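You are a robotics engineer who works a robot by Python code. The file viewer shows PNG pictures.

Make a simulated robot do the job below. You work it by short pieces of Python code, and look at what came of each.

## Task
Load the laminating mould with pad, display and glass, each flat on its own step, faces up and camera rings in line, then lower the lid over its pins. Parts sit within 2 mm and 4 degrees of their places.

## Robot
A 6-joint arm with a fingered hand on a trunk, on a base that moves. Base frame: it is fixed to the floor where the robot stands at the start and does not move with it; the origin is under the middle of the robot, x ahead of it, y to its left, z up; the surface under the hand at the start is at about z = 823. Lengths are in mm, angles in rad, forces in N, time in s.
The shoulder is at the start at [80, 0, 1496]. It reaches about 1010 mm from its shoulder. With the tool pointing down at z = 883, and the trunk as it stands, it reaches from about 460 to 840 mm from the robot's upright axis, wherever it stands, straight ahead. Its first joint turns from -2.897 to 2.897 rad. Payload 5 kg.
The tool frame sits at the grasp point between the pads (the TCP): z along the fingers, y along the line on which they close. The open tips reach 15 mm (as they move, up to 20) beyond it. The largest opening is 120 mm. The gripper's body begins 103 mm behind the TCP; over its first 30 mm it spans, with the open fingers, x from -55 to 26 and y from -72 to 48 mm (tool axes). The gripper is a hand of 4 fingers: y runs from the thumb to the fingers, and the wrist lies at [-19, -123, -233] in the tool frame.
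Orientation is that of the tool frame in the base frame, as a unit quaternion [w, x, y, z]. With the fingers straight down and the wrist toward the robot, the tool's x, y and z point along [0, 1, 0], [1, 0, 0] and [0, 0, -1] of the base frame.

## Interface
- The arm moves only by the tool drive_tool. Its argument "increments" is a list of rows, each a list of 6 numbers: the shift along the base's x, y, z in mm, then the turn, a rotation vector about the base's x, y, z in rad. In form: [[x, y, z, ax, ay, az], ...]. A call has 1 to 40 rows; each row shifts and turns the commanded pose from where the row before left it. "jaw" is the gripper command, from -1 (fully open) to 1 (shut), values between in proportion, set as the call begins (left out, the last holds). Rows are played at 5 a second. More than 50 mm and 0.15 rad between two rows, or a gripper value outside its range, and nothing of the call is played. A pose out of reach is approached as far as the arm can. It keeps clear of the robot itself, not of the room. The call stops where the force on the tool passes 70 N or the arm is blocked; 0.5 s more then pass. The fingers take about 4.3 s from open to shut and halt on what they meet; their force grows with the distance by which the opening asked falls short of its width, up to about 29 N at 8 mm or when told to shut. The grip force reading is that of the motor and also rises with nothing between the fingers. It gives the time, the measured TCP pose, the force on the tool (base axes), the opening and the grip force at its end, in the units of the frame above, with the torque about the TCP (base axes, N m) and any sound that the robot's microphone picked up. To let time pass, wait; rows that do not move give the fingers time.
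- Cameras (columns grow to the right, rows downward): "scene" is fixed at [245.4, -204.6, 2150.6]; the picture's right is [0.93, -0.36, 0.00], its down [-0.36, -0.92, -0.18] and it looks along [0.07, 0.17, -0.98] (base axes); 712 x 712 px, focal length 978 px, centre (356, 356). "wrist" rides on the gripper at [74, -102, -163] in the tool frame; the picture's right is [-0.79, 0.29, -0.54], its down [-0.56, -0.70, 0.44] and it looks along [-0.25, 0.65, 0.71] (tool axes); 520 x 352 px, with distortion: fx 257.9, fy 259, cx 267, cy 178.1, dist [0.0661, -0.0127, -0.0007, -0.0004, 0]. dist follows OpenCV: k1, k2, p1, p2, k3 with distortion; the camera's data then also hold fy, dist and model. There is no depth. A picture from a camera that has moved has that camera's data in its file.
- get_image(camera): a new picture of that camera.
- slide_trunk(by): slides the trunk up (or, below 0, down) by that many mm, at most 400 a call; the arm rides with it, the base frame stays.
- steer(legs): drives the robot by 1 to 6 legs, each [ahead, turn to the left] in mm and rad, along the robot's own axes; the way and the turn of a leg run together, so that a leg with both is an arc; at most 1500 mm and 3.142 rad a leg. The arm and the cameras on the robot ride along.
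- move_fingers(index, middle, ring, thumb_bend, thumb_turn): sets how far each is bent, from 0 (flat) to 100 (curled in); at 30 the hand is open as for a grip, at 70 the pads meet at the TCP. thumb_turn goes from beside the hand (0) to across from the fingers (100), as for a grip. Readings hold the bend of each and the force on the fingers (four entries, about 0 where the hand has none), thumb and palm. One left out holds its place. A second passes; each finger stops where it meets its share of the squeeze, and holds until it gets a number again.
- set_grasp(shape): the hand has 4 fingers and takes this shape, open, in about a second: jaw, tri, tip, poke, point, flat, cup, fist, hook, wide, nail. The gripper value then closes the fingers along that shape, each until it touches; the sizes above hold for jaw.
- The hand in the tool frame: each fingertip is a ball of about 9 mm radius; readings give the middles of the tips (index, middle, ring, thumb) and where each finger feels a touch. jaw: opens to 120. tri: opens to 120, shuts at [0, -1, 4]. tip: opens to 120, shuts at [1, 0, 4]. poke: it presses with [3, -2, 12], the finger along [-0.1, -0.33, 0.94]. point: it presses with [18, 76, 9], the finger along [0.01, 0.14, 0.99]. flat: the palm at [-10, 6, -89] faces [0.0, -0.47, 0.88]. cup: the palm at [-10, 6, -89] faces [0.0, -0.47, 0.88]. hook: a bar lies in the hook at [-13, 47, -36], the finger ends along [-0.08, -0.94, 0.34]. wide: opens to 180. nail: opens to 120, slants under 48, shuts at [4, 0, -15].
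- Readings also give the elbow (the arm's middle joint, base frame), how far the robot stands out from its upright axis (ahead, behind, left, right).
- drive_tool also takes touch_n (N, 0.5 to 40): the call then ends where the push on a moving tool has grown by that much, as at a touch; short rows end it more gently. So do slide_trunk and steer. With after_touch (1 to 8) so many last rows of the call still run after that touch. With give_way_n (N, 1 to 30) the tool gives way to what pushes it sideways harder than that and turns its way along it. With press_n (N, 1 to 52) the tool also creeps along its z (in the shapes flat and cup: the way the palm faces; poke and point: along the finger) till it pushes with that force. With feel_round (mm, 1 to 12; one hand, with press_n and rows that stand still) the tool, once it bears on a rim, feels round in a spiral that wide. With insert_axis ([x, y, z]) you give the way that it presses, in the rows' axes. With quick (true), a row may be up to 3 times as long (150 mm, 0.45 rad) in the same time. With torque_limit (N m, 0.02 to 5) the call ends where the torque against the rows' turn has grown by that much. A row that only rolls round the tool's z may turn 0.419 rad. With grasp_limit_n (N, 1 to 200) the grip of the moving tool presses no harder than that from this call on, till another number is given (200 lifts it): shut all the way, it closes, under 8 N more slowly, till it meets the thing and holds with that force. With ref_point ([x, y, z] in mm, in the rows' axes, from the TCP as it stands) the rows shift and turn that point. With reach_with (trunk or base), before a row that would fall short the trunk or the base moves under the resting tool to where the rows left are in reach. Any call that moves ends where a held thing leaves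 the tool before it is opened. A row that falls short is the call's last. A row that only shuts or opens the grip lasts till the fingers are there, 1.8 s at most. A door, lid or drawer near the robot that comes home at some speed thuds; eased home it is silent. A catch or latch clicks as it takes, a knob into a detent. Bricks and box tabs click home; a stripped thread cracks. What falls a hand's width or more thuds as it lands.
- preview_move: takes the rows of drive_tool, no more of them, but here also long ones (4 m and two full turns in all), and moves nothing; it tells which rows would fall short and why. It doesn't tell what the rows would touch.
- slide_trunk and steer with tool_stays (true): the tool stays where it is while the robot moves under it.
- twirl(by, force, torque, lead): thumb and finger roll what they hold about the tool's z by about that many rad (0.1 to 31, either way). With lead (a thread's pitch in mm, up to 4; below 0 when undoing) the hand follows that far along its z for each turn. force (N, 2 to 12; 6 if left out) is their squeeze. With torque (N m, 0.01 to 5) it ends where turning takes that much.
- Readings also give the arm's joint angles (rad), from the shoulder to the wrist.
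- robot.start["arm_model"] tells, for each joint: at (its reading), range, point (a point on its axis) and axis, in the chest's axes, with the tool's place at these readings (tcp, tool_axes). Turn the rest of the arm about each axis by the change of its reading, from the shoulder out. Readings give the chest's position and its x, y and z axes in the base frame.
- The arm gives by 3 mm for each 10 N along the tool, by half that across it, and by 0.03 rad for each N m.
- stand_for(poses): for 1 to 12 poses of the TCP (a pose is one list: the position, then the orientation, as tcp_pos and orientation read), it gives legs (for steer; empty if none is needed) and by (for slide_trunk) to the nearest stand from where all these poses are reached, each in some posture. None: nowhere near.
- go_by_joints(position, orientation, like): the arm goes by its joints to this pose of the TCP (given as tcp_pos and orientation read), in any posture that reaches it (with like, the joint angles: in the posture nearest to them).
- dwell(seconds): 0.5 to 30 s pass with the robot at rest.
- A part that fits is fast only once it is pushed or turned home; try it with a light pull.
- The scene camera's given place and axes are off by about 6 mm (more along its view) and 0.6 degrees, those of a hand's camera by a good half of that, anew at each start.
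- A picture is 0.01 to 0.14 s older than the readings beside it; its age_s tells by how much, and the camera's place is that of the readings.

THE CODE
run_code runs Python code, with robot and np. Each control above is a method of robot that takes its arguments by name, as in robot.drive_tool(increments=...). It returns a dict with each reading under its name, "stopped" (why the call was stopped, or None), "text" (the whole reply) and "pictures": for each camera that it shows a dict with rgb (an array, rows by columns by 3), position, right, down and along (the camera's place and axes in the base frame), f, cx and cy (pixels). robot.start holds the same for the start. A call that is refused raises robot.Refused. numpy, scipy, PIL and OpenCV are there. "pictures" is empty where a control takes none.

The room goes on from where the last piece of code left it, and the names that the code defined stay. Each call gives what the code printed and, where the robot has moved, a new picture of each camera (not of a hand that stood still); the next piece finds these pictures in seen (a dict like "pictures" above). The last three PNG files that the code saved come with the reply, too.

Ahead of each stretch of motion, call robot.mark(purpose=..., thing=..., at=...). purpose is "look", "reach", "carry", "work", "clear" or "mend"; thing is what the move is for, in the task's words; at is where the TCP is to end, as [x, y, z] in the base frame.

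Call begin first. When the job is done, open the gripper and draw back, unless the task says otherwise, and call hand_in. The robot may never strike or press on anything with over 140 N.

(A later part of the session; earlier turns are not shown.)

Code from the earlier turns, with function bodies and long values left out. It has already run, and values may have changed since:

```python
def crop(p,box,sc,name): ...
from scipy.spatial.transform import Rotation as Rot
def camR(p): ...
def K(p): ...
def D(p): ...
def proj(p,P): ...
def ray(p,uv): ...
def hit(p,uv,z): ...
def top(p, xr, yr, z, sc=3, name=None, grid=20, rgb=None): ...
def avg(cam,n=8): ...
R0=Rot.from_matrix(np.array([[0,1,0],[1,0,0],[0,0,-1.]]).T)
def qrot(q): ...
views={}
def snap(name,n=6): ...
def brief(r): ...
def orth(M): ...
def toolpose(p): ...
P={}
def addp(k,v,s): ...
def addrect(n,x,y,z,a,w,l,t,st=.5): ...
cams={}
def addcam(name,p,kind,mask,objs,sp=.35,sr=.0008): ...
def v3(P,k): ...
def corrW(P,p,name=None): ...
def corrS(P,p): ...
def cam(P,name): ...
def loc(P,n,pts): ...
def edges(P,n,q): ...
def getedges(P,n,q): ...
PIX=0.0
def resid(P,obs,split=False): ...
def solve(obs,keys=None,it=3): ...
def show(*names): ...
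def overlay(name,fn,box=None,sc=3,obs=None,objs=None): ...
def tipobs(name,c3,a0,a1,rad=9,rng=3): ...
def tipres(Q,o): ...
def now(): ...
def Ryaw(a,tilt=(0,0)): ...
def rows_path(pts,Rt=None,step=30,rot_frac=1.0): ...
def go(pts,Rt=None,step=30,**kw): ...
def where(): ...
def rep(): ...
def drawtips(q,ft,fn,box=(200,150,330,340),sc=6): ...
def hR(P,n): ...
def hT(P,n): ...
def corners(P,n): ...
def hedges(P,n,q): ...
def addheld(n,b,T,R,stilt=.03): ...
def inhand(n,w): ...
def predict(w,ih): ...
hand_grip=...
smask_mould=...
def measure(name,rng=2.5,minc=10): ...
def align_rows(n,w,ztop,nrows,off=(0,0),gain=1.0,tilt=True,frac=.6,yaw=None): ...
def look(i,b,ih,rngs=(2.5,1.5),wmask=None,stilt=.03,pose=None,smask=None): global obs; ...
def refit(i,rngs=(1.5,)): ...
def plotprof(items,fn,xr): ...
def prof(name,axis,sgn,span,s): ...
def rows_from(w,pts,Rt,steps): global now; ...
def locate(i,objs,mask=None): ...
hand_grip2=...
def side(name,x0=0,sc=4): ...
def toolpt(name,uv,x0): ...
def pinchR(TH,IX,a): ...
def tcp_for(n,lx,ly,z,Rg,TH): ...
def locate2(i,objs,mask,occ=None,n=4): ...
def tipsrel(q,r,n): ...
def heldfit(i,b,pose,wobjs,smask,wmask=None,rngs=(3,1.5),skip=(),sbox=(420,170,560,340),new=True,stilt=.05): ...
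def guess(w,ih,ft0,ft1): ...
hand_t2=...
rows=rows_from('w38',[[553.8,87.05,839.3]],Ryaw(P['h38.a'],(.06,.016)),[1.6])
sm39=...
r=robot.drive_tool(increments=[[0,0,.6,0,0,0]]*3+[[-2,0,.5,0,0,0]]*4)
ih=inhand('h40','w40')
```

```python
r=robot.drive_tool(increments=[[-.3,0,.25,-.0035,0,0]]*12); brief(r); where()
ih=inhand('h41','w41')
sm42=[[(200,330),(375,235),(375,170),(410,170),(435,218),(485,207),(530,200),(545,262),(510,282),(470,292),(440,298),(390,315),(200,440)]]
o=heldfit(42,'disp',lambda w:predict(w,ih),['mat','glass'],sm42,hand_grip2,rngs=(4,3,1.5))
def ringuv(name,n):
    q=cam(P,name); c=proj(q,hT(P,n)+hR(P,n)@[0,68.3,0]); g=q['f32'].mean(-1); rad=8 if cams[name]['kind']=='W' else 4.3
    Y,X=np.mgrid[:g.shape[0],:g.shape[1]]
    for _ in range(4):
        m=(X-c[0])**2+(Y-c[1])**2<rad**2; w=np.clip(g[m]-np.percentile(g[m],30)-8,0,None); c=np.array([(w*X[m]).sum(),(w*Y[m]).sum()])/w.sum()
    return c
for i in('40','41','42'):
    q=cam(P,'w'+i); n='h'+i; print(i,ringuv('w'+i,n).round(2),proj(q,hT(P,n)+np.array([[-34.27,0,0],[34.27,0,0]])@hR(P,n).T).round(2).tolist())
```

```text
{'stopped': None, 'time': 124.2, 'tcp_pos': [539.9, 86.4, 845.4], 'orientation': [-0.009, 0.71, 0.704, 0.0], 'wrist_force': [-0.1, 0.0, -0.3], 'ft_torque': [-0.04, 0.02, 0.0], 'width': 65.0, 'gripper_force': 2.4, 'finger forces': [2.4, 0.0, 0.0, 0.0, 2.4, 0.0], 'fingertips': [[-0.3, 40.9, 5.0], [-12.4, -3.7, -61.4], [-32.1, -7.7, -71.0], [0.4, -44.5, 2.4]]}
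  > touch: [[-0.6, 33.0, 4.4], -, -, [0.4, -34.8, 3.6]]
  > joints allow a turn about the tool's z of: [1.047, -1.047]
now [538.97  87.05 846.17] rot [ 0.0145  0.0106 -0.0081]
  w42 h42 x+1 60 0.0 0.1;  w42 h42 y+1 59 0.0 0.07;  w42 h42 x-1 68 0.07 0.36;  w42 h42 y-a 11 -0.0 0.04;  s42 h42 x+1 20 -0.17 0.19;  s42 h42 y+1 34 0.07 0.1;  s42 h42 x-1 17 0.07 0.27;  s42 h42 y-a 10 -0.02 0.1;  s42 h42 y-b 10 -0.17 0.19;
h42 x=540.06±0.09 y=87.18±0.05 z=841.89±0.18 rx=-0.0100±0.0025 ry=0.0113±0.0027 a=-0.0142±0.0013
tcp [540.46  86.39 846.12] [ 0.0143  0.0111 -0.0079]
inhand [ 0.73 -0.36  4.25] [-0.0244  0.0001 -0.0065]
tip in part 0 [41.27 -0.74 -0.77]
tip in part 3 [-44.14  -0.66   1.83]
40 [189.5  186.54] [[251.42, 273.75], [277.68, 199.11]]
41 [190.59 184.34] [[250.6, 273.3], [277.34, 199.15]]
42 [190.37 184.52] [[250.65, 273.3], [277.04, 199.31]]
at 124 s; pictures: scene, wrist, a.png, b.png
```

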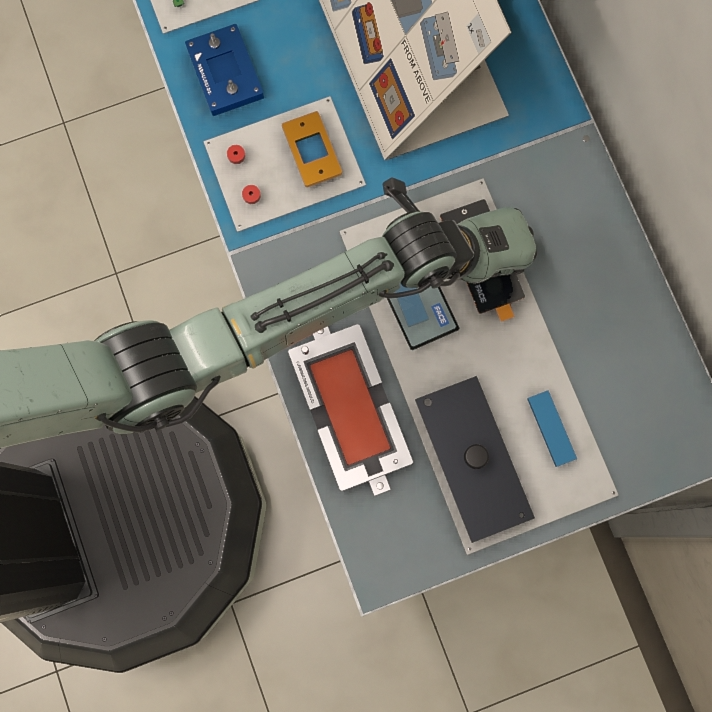

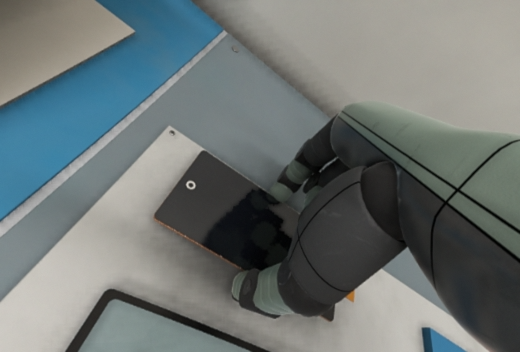

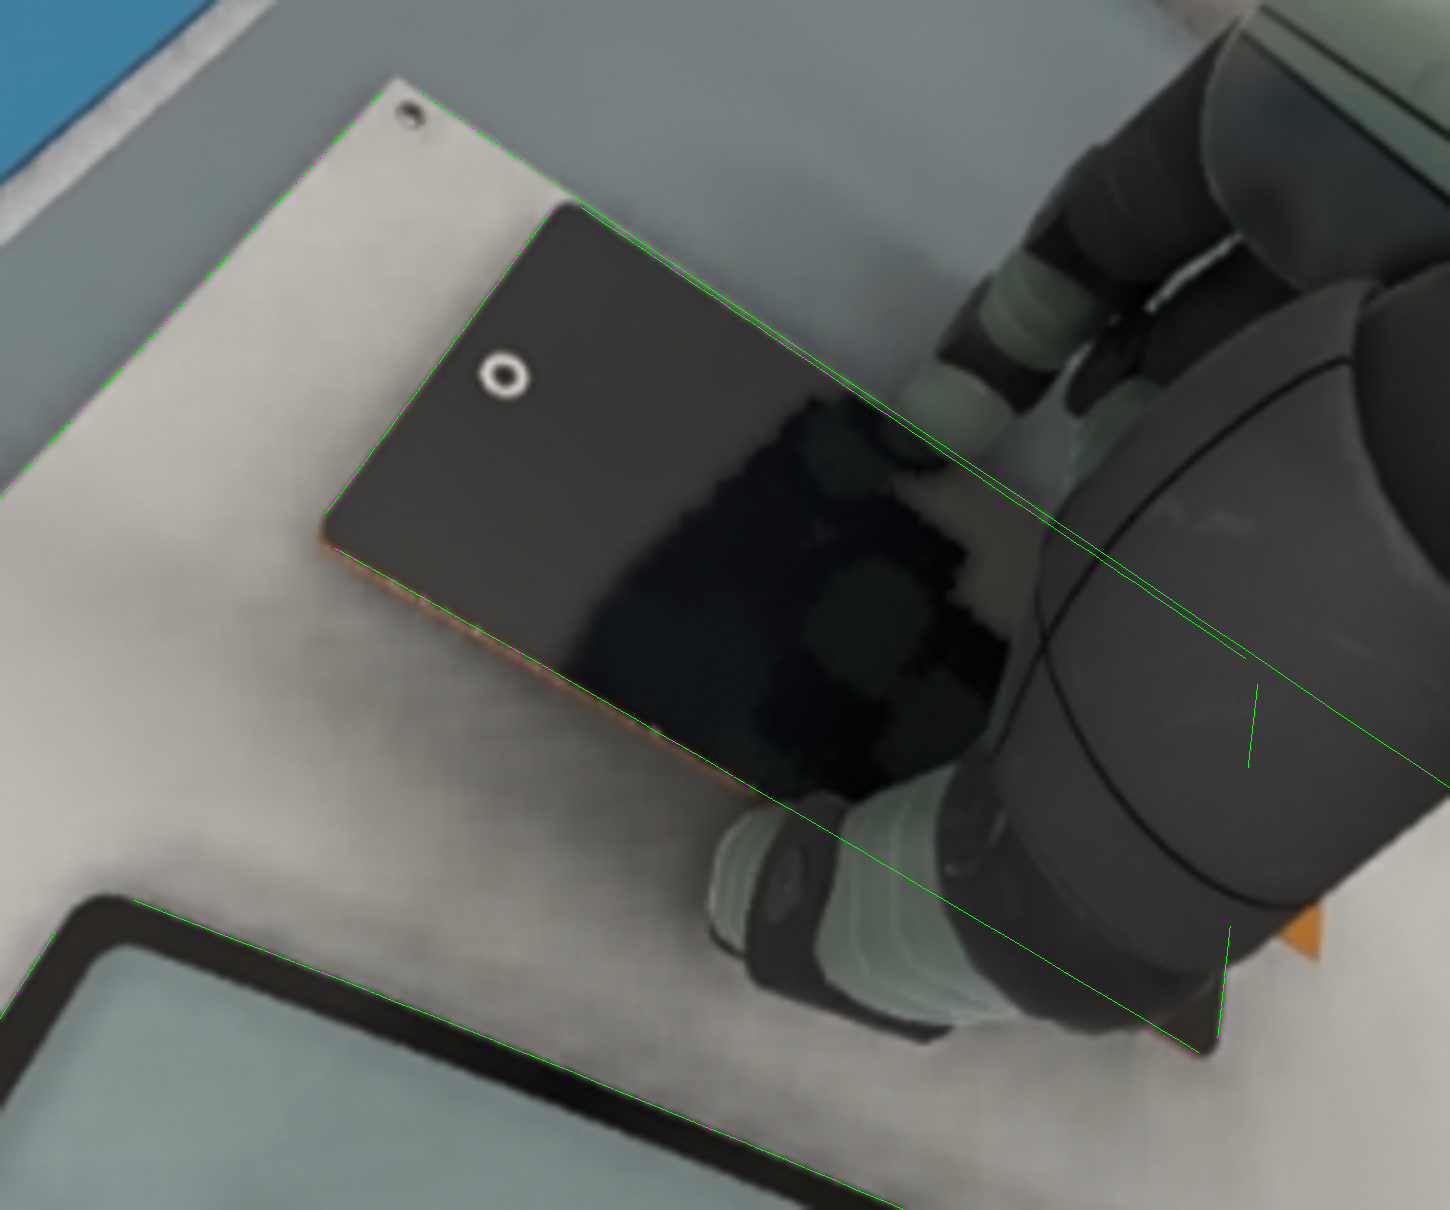

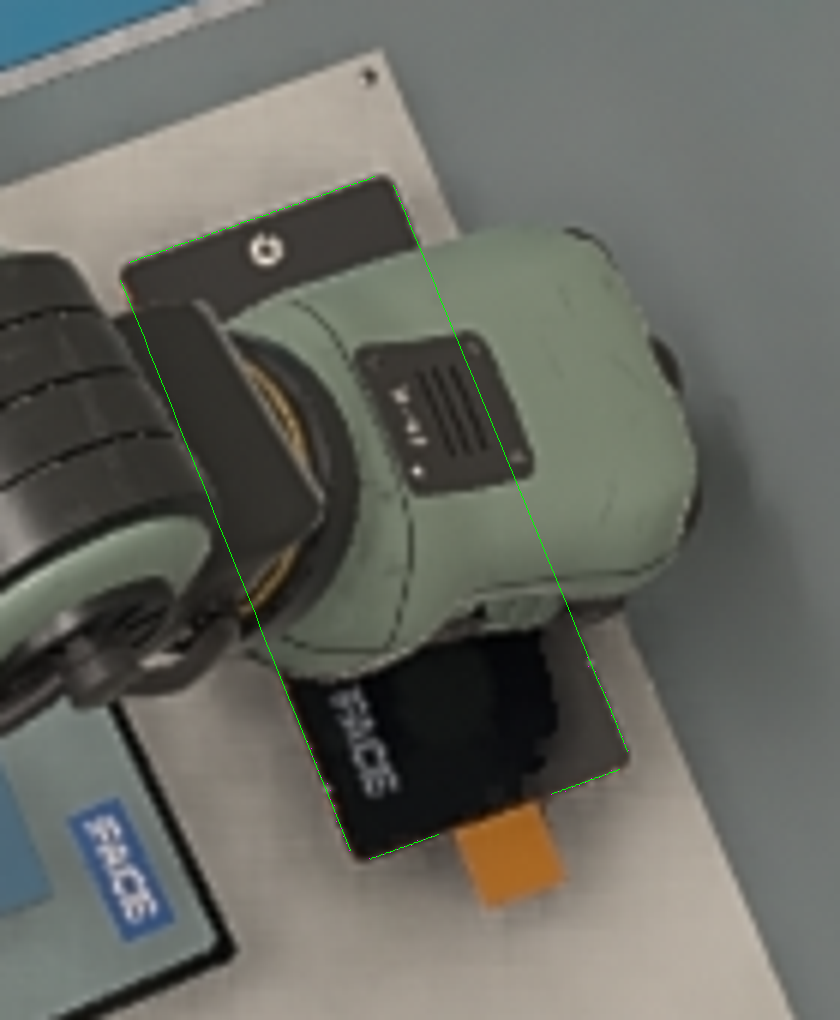

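```python
import inspect
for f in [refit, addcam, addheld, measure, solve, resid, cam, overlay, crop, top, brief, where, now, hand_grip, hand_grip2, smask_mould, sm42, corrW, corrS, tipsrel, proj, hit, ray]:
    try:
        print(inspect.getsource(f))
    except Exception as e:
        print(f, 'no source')
v=snap('43',3)
crop(v['W'],(0,0,520,352),2,'a.png'); crop(v['S'],(0,0,712,712),1.5,'b.png')
```

```text
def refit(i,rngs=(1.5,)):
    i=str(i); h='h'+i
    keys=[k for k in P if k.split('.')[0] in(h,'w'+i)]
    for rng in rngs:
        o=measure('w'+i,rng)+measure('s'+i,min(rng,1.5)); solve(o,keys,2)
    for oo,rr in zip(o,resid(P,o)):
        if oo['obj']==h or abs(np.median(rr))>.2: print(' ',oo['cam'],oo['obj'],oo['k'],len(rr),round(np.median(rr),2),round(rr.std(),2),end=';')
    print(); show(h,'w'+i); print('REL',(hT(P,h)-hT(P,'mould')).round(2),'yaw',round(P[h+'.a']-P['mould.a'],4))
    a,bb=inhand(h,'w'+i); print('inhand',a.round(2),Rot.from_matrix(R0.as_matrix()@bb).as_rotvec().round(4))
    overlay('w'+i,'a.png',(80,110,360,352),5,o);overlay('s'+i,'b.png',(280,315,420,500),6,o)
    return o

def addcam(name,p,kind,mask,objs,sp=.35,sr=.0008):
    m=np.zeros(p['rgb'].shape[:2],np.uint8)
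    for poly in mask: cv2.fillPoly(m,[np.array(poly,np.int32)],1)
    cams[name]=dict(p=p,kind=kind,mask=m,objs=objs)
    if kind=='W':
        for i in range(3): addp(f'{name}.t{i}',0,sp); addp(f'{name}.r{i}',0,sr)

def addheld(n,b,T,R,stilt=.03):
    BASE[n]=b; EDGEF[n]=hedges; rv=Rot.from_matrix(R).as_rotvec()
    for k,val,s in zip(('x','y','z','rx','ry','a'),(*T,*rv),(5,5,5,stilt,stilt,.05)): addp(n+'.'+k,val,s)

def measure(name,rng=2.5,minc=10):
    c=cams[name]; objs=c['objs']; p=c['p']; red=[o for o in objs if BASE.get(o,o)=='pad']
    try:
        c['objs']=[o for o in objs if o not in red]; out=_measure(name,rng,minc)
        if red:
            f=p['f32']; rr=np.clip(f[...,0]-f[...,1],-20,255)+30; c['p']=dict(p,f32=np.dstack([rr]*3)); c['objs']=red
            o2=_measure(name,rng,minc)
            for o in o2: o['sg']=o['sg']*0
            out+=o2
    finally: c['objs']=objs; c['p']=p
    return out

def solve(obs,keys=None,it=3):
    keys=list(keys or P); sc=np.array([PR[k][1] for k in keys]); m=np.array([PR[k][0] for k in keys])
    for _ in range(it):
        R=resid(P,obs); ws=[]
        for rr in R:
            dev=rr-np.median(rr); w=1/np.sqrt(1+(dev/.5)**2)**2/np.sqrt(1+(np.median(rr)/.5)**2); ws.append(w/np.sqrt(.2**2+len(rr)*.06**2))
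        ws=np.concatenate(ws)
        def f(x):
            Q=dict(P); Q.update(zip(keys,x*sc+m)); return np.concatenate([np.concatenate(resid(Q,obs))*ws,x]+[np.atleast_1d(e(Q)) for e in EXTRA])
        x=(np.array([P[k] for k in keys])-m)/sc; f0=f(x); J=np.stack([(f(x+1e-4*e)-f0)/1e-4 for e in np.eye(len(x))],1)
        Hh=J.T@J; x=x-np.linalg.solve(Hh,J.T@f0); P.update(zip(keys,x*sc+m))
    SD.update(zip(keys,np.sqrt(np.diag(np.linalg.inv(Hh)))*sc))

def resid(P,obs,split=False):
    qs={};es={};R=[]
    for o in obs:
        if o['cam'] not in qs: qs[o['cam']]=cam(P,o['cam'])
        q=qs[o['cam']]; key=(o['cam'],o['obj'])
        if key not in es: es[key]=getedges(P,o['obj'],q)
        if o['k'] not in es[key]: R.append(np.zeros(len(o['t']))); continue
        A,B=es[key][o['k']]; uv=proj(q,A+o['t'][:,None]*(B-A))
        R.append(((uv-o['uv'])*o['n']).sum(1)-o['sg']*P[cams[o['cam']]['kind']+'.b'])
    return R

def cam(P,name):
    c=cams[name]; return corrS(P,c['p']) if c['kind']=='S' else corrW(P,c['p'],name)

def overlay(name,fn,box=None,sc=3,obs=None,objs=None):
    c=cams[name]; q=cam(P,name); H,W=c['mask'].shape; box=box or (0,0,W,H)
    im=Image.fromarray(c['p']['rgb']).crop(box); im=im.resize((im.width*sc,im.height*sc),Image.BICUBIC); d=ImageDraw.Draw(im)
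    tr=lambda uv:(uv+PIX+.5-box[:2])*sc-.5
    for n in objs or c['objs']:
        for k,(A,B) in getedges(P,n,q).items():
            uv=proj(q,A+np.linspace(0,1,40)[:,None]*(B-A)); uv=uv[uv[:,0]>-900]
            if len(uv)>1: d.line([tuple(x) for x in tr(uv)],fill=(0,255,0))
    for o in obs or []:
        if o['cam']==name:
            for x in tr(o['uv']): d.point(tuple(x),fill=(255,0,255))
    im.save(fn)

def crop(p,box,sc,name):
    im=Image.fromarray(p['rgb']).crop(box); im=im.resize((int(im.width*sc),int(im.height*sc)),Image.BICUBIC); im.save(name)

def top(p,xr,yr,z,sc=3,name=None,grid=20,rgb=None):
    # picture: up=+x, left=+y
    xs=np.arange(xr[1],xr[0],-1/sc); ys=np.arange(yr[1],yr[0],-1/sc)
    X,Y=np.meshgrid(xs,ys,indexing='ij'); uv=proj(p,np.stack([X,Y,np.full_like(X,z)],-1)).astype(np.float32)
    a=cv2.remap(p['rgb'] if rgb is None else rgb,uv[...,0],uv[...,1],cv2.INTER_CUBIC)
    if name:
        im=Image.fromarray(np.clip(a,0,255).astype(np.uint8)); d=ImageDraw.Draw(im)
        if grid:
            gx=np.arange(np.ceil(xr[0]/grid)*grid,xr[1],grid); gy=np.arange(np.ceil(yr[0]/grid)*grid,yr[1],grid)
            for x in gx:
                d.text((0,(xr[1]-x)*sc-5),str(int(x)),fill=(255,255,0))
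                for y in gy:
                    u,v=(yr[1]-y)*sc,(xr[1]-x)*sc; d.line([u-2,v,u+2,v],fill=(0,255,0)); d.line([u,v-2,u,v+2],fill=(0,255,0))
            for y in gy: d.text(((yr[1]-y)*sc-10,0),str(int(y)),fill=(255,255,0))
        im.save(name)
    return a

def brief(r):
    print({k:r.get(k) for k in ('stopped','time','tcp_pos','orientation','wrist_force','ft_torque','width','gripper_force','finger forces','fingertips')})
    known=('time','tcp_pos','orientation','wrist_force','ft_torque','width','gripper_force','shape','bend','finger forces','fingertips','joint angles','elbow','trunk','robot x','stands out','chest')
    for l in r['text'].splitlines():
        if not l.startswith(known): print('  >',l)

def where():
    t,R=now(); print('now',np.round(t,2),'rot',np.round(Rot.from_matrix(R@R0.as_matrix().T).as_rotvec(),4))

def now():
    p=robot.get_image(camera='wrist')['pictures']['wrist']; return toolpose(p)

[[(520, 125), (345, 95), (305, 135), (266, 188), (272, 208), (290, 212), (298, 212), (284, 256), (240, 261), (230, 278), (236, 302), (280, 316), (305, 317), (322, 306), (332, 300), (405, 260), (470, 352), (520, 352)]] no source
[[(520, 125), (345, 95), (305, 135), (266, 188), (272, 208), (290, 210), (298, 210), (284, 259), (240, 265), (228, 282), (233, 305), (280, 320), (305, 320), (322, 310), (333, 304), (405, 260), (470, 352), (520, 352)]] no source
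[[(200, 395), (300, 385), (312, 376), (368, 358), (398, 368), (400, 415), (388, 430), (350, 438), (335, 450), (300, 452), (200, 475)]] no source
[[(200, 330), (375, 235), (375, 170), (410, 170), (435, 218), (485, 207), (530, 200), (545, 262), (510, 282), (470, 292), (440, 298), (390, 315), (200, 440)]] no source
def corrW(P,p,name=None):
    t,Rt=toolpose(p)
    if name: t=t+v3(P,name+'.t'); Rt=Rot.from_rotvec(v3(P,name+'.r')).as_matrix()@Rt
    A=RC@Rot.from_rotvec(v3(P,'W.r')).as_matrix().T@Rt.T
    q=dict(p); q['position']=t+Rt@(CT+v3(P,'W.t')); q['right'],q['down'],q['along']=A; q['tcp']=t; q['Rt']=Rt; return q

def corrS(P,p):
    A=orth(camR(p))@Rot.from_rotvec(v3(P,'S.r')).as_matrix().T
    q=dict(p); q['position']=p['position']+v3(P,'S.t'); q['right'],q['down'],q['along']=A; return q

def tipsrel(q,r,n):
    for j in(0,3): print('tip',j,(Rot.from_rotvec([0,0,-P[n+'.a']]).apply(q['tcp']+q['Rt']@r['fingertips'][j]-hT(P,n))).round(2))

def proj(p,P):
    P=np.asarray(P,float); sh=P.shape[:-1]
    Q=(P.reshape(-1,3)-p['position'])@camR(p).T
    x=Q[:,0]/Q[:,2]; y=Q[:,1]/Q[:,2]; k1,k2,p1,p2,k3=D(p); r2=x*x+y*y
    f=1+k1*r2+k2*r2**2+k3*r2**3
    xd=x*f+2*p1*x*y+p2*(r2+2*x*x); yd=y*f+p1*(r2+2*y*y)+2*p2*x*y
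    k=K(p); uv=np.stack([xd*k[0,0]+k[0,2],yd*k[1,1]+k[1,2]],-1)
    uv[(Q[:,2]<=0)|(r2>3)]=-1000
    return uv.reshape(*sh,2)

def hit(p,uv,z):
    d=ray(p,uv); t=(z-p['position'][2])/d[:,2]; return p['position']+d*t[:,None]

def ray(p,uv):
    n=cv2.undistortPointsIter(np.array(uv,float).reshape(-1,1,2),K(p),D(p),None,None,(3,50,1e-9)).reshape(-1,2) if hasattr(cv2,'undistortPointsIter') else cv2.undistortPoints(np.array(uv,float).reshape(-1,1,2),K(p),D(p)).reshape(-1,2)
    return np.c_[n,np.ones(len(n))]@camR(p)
at 124 s; pictures: a.png, b.png
```

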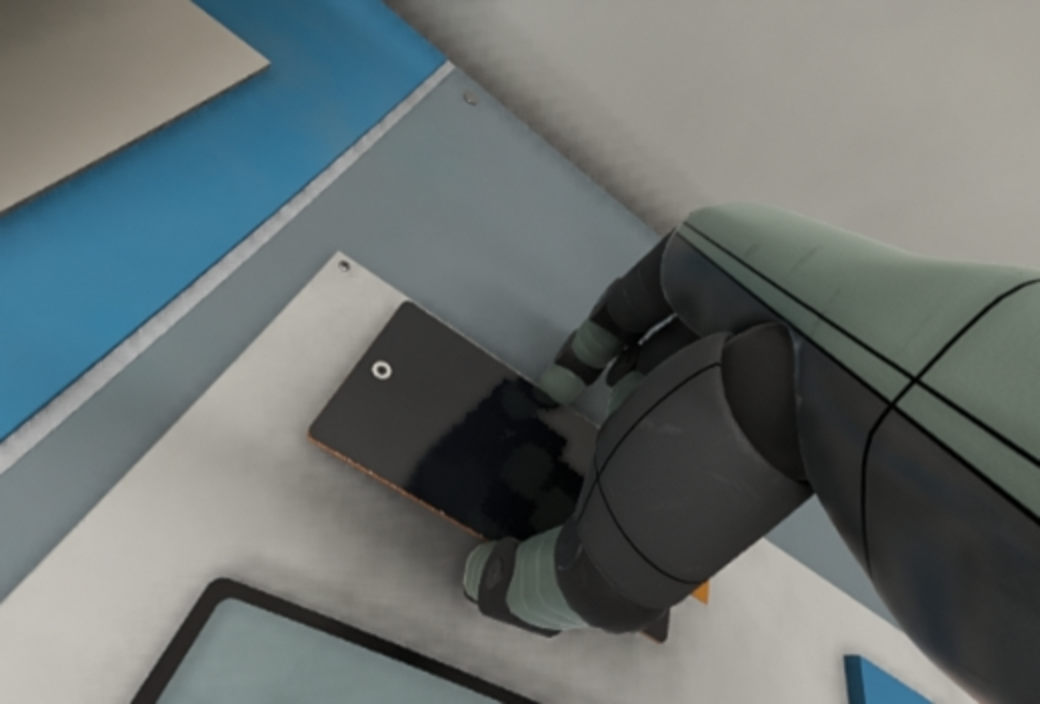

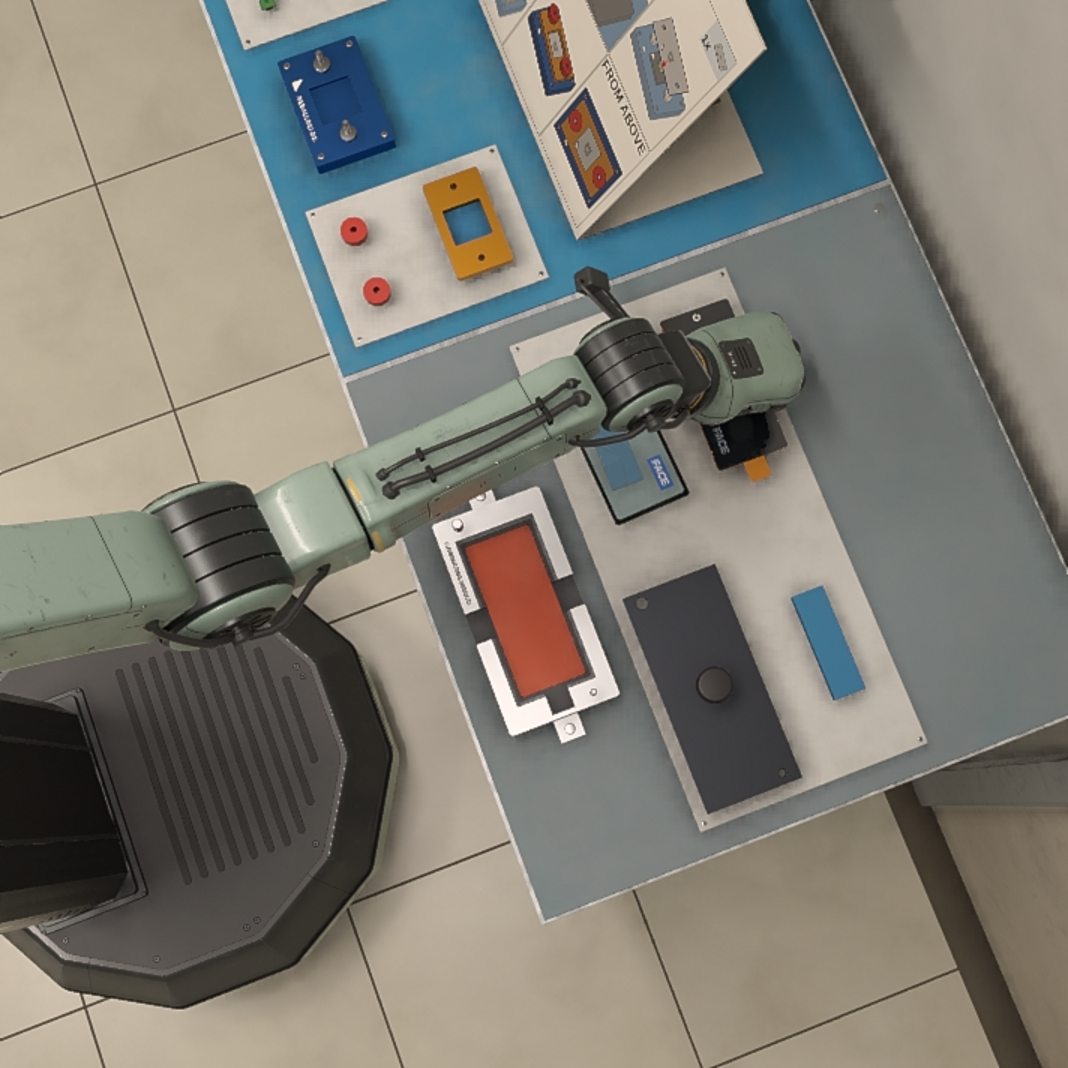

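```python
def smooth_rows(t0,R_0,pts,Rt,n,round_mm=10,rot_win=(0.05,.8)):
    pts=np.array([t0]+[np.array(p,float) for p in pts]); seg=np.linalg.norm(np.diff(pts,axis=0),axis=1); s=np.r_[0,np.cumsum(seg)]
    ss=np.linspace(0,s[-1],2001); X=np.stack([np.interp(ss,s,pts[:,k]) for k in range(3)],1)
    w=max(1,int(round_mm/(s[-1]/2000))); w=min(w,600)
    pad=np.r_[2*X[0]-X[w:0:-1],X,2*X[-1]-X[-2:-w-2:-1]]; ker=np.hanning(2*w+1); ker/=ker.sum()
    Xs=np.stack([np.convolve(pad[:,k],ker,'valid') for k in range(3)],1)
    u=np.linspace(0,1,n+1); e=.5-.5*np.cos(np.pi*u); Y=np.stack([np.interp(e*s[-1],ss,Xs[:,k]) for k in range(3)],1)
    rv=Rot.from_matrix(Rt@R_0.T).as_rotvec(); g=np.clip((u-rot_win[0])/(rot_win[1]-rot_win[0]),0,1); g=.5-.5*np.cos(np.pi*g)
    return [[float(x) for x in np.r_[Y[i+1]-Y[i],rv*(g[i+1]-g[i])]] for i in range(n)],Y
ihD=inhand('h42','w42'); print(P['disp.t'],P['disp.w'],P['disp.l'])
Rpart=Rot.from_rotvec([0,0,P['mould.a']]).as_matrix(); RtD=Rpart@ihD[1].T
tD=np.array([P['mould.x'],P['mould.y'],847.0])-RtD@ihD[0]
print(tD,Rot.from_matrix(RtD@R0.as_matrix().T).as_rotvec())
q=cam(P,'w42')
rows,Y=smooth_rows(q['tcp'],q['Rt'],[[q['tcp'][0],q['tcp'][1],866],[tD[0],tD[1],868],tD],RtD,24,round_mm=12)
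print(Y.round(1))
print(robot.preview_move(increments=rows)['text'])
robot.mark(purpose='carry',thing='display',at=[float(tD[0]),float(tD[1]),843.0])
r=robot.drive_tool(increments=rows); brief(r); where()
```

```text
-0.12191055031562081 68.5350176223148 152.49199924053772
[294.17655704 -43.8210471  851.23003858] [ 2.43925348e-02 -7.13895028e-05  4.89380029e-03]
[[540.5  86.4 846.1]
 [540.5  86.4 847.5]
 [540.5  86.4 851.5]
 [540.4  86.4 858.1]
 [538.3  85.2 864.8]
 [529.2  80.5 866.1]
 [517.2  74.1 866.2]
 [503.5  66.9 866.3]
 [488.4  58.8 866.4]
 [472.   50.2 866.6]
 [454.8  41.1 866.7]
 [436.9  31.6 866.8]
 [418.7  22.  867. ]
 [400.5  12.4 867.1]
 [382.6   2.9 867.3]
 [365.4  -6.2 867.4]
 [349.  -14.8 867.6]
 [333.9 -22.8 867.7]
 [320.2 -30.1 867.8]
 [308.1 -36.4 867.9]
 [298.3 -41.6 867.6]
 [294.4 -43.7 862.9]
 [294.2 -43.8 856.6]
 [294.2 -43.8 852.6]
 [294.2 -43.8 851.2]]
every row is in reach
fingertips at the last pose, as now bent (base frame): [[335.0, -43.0, 845.0], [290.0, -57.0, 911.0], [286.0, -78.0, 920.0], [250.0, -43.0, 847.0]]
{'stopped': None, 'time': 129.3, 'tcp_pos': [293.0, -43.5, 849.6], 'orientation': [-0.01, 0.708, 0.706, 0.01], 'wrist_force': [0.7, -0.7, 0.0], 'ft_torque': [0.0, 0.02, 0.01], 'width': 65.0, 'gripper_force': 2.4, 'finger forces': [2.4, 0.0, 0.0, 0.0, 2.4, 0.0], 'fingertips': [[-0.3, 40.9, 5.0], [-12.4, -3.7, -61.4], [-32.1, -7.7, -71.0], [0.4, -44.5, 2.4]]}
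  > touch: [[-0.7, 34.0, 5.3], -, -, [-0.4, -35.0, 2.7]]
  > joints allow a turn about the tool's z of: [2.094, -2.094]
now [292.37 -43.38 850.76] rot [ 0.0282  0.0032 -0.    ]
at 129 s; pictures: scene, wrist
```

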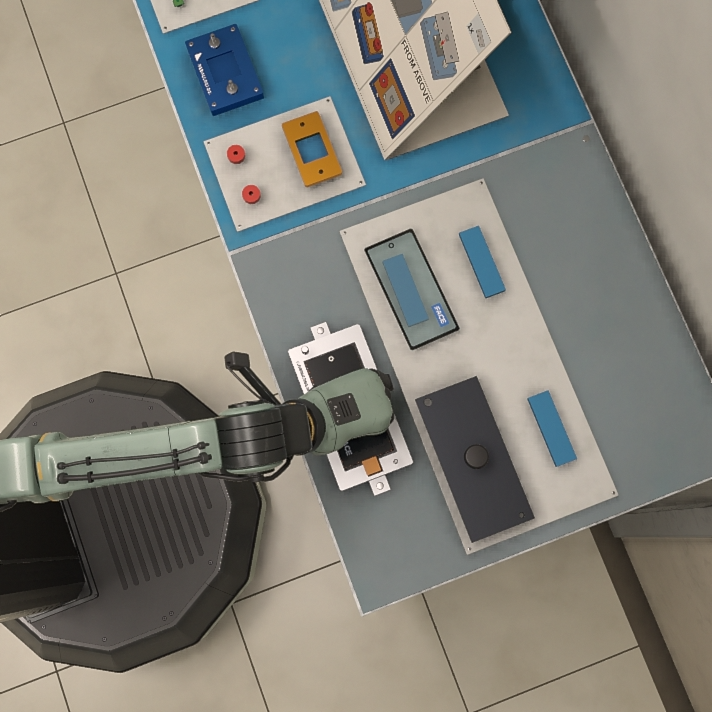

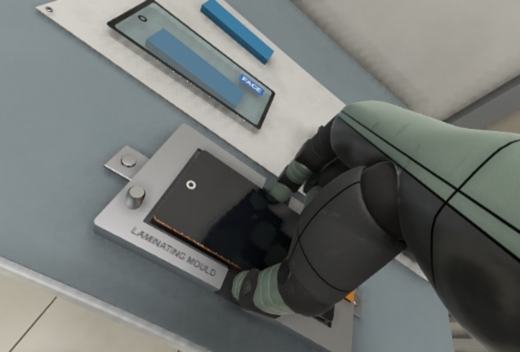

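```python
o=look(44,'disp',ihD,wmask=hand_grip2)
print(ringuv('w44','h44'), ringuv('w42','h42'))
q=cam(P,'w44'); T,Rp=predict('w44',ihD); print('tcp',q['tcp'].round(2),'pred rel',(T-hT(P,'mould')).round(2),Rot.from_matrix(Rp).as_rotvec().round(4))
crop(views['44']['W'],(80,110,380,352),4,'c.png')
```

```text
w44 h44 x+1 56 0.01 0.13;  w44 h44 y+1 9 -1.52 0.78;  w44 h44 x-1 66 0.02 0.2;  w44 h44 y-a 13 -0.01 0.17;  s44 h44 x+1 3 -0.88 0.34;  s44 h44 y+1 37 0.56 0.09;  s44 h44 x-1 24 -0.01 0.16;  s44 h44 y-a 3 0.08 0.2;  s44 h44 y-b 4 -0.2 0.48;
h44 x=290.35±0.10 y=-41.92±0.10 z=847.37±0.14 rx=0.0201±0.0032 ry=-0.0101±0.0033 a=-0.0034±0.0016
w44 t0=0.29±0.06 r0=-0.0004±0.0006 t1=-0.06±0.03 r1=0.0004±0.0007 t2=-1.14±0.06 r2=-0.0001±0.0005
REL [-3.47  1.07  9.27] yaw -0.0018
inhand [ 1.45 -2.3   2.3 ] [-0.0077 -0.0137 -0.0031]
[190.56929199 184.34794719] [190.36576247 184.52049472]
tcp [292.66 -43.44 849.62] pred rel [-1.53  0.4   7.29] [ 0.0034  0.0037 -0.0065]
at 129 s; pictures: a.png, b.png, c.png
```

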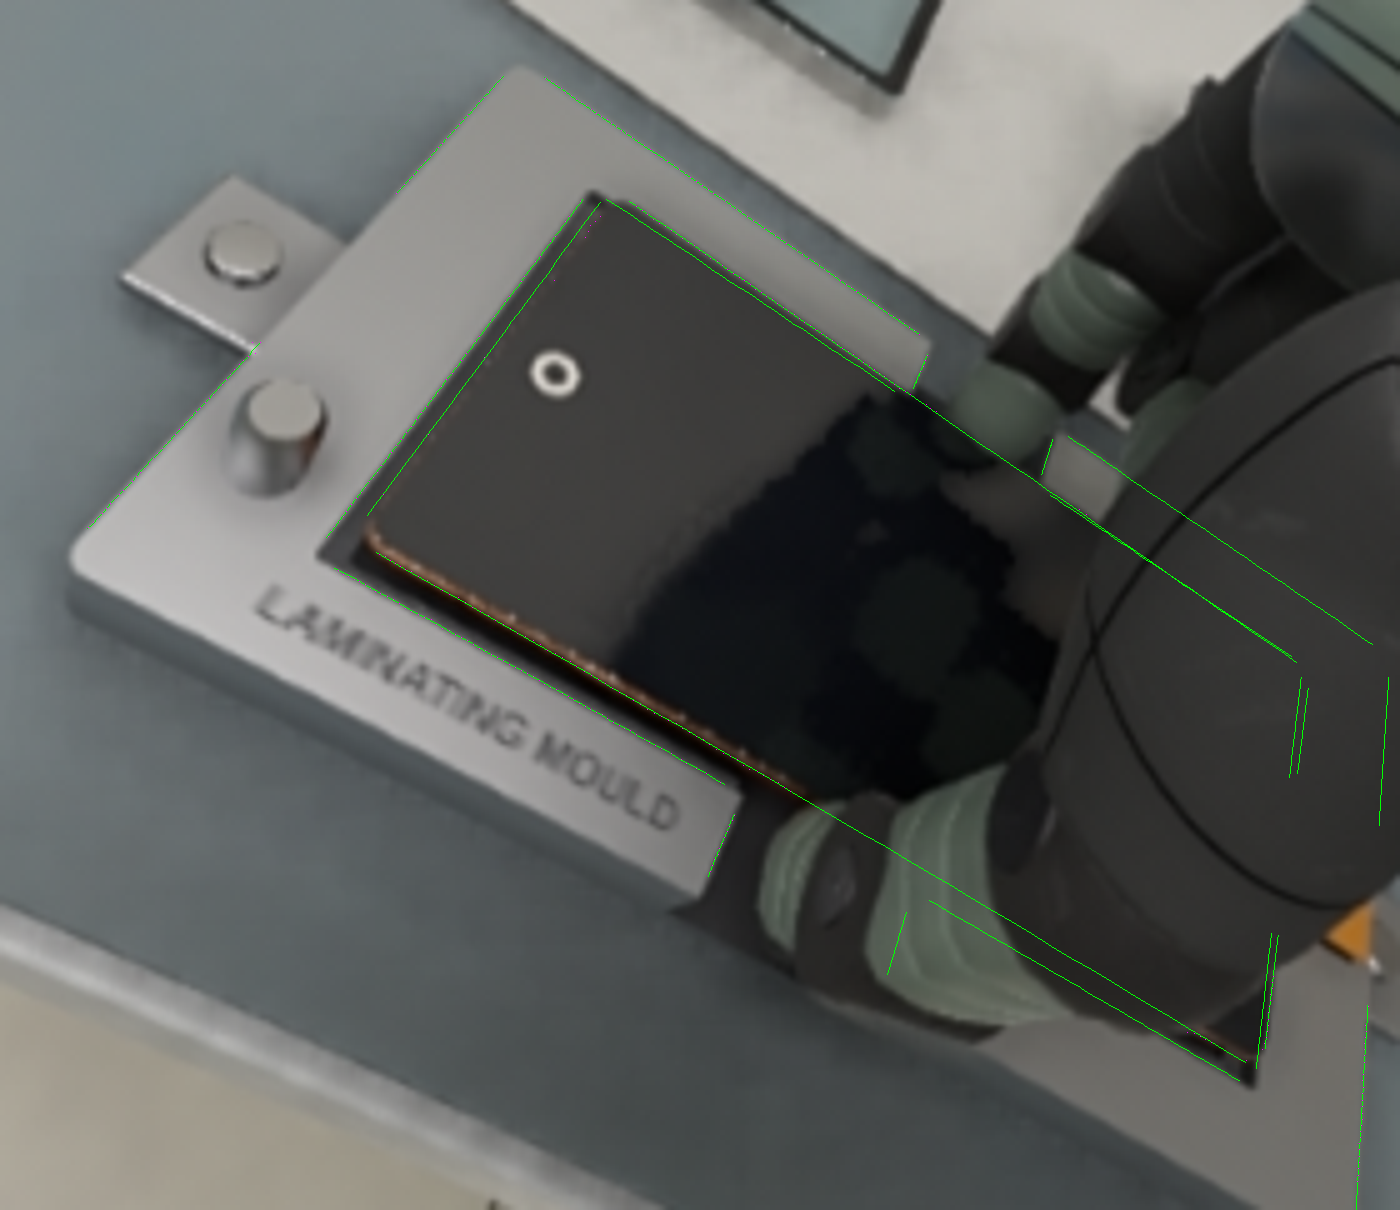

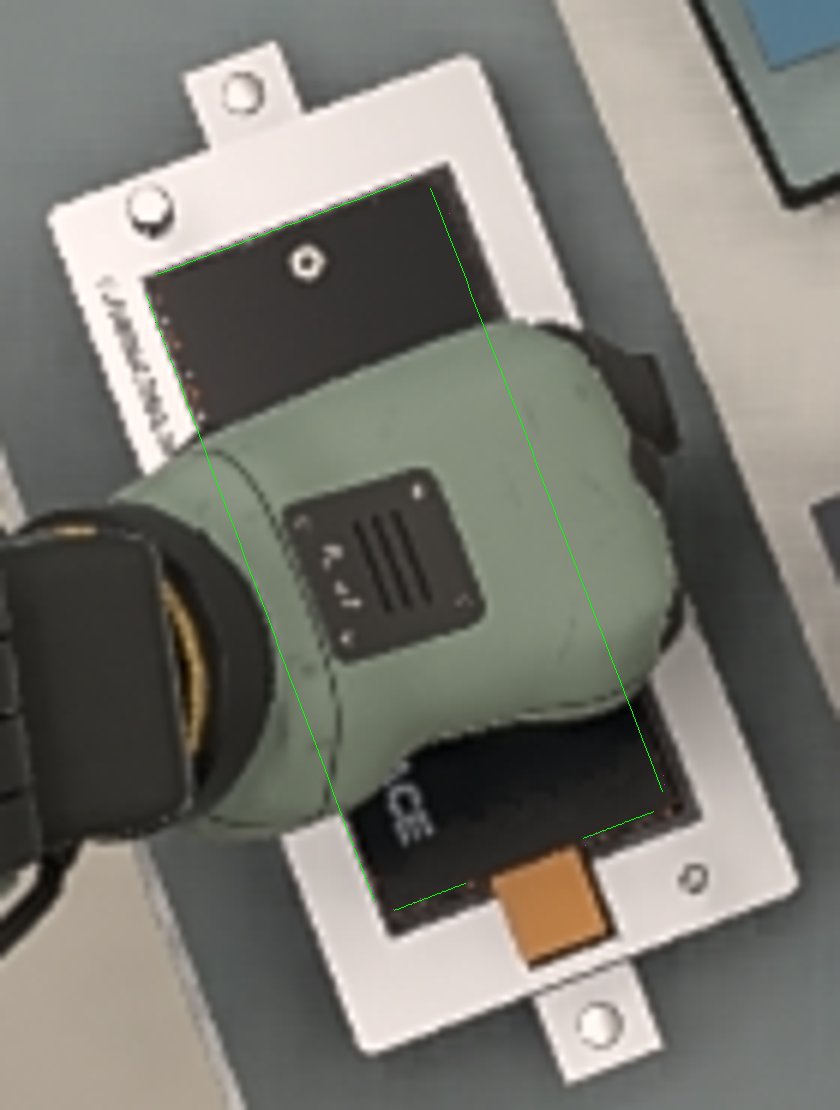

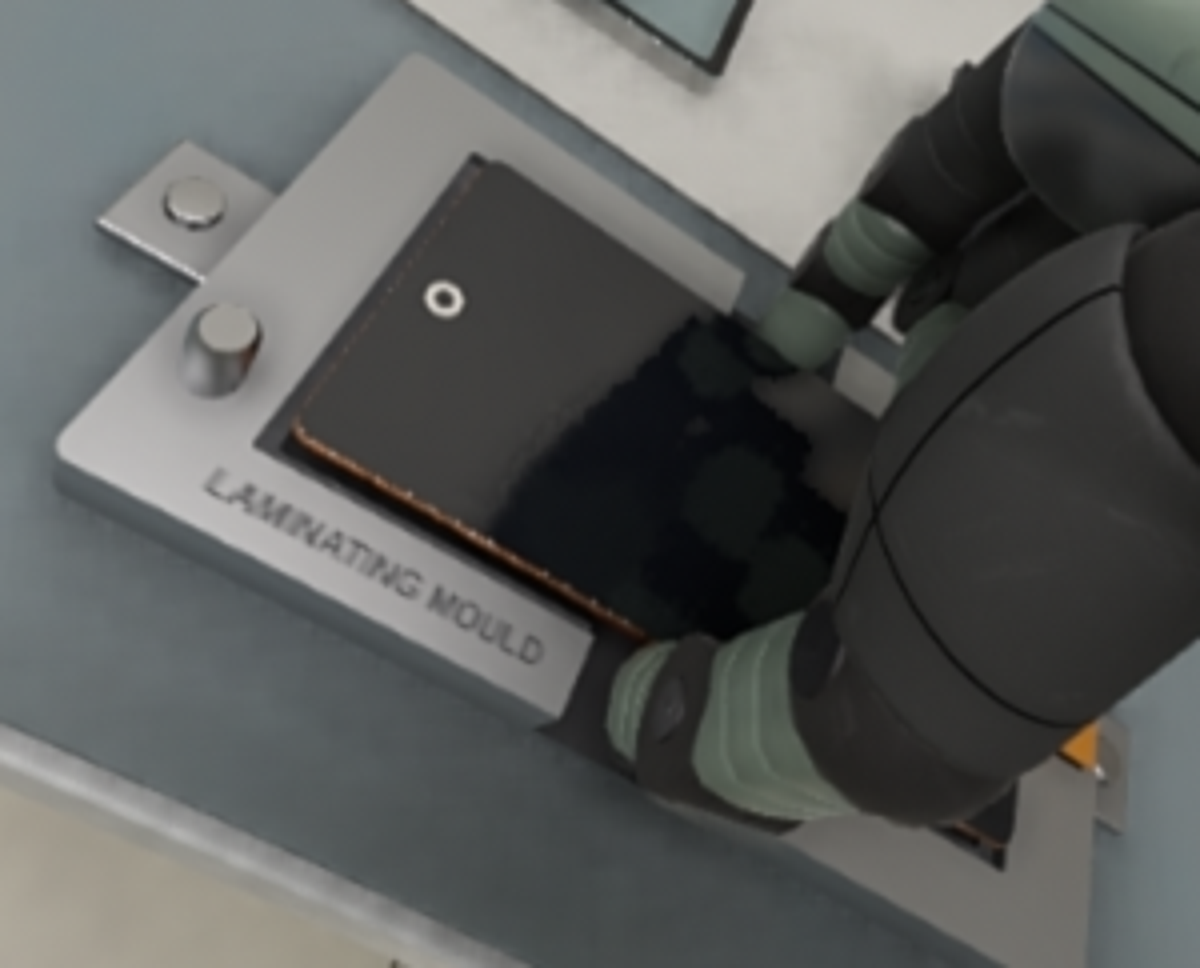

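```python
def tri(qs,uvs):
    A=np.zeros((3,3)); b=np.zeros(3); L=[]
    for q,uv in zip(qs,uvs):
        d=ray(q,uv)[0]; d/=np.linalg.norm(d); M=np.eye(3)-np.outer(d,d); A+=M; b+=M@q['position']; L.append((M,q['position']))
    X=np.linalg.solve(A,b); return X,[round(float(np.linalg.norm(M@(X-p))),2) for M,p in L]
addheld('h44','disp',*predict('w44',ihD))
for i in ('42','44'):
    h='h'+i; uw=ringuv('w'+i,h); us=ringuv('s'+i,h); X,e=tri([cam(P,'w'+i),cam(P,'s'+i)],[uw,us])
    print(i,'ring',X.round(2),e,'local',(hR(P,h).T@(X-hT(P,h))).round(2),'rel mould',(X-hT(P,'mould')).round(2))
    # tab centroid in scene
    q=cam(P,'s'+i); f=q['f32']; c=proj(q,hT(P,h)+hR(P,h)@[0,-88,0]); Y,Xg=np.mgrid[:712,:712]
    m=(Xg-c[0])**2+(Y-c[1])**2<16**2; w=np.clip((f[...,0]-f[...,2]-25)/70,0,1)*m
    c=np.array([(w*Xg).sum(),(w*Y).sum()])/w.sum(); zt=(hT(P,h)+hR(P,h)@[0,-88,-.5])[2]; Xt=hit(q,c,zt)[0]
    print('   tab',w.sum().round(1),(hR(P,h).T@(Xt-hT(P,h))).round(2),(Xt-hT(P,'mould')).round(2))
print(PIX)
overlay('w44','a.png',(80,110,380,352),5); overlay('s44','b.png',(280,315,420,500),6,objs=['h44','mould'])
```

```text
42 ring [541.18 155.23 841.2 ] [0.07, 0.07] local [1.500e-01 6.806e+01 1.000e-02] rel mould [247.36 198.22   3.1 ]
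   tab 219.7 [ -0.1  -86.2   -0.48] [244.92  43.98   4.18]
44 ring [292.73  25.41 846.15] [0.05, 0.05] local [ 0.   68.    0.53] rel mould [-1.08 68.4   8.05]
   tab 234.9 [  0.28 -86.49  -0.5 ] [ -1.82 -86.08   6.49]
0.0
at 129 s; pictures: a.png, b.png
```

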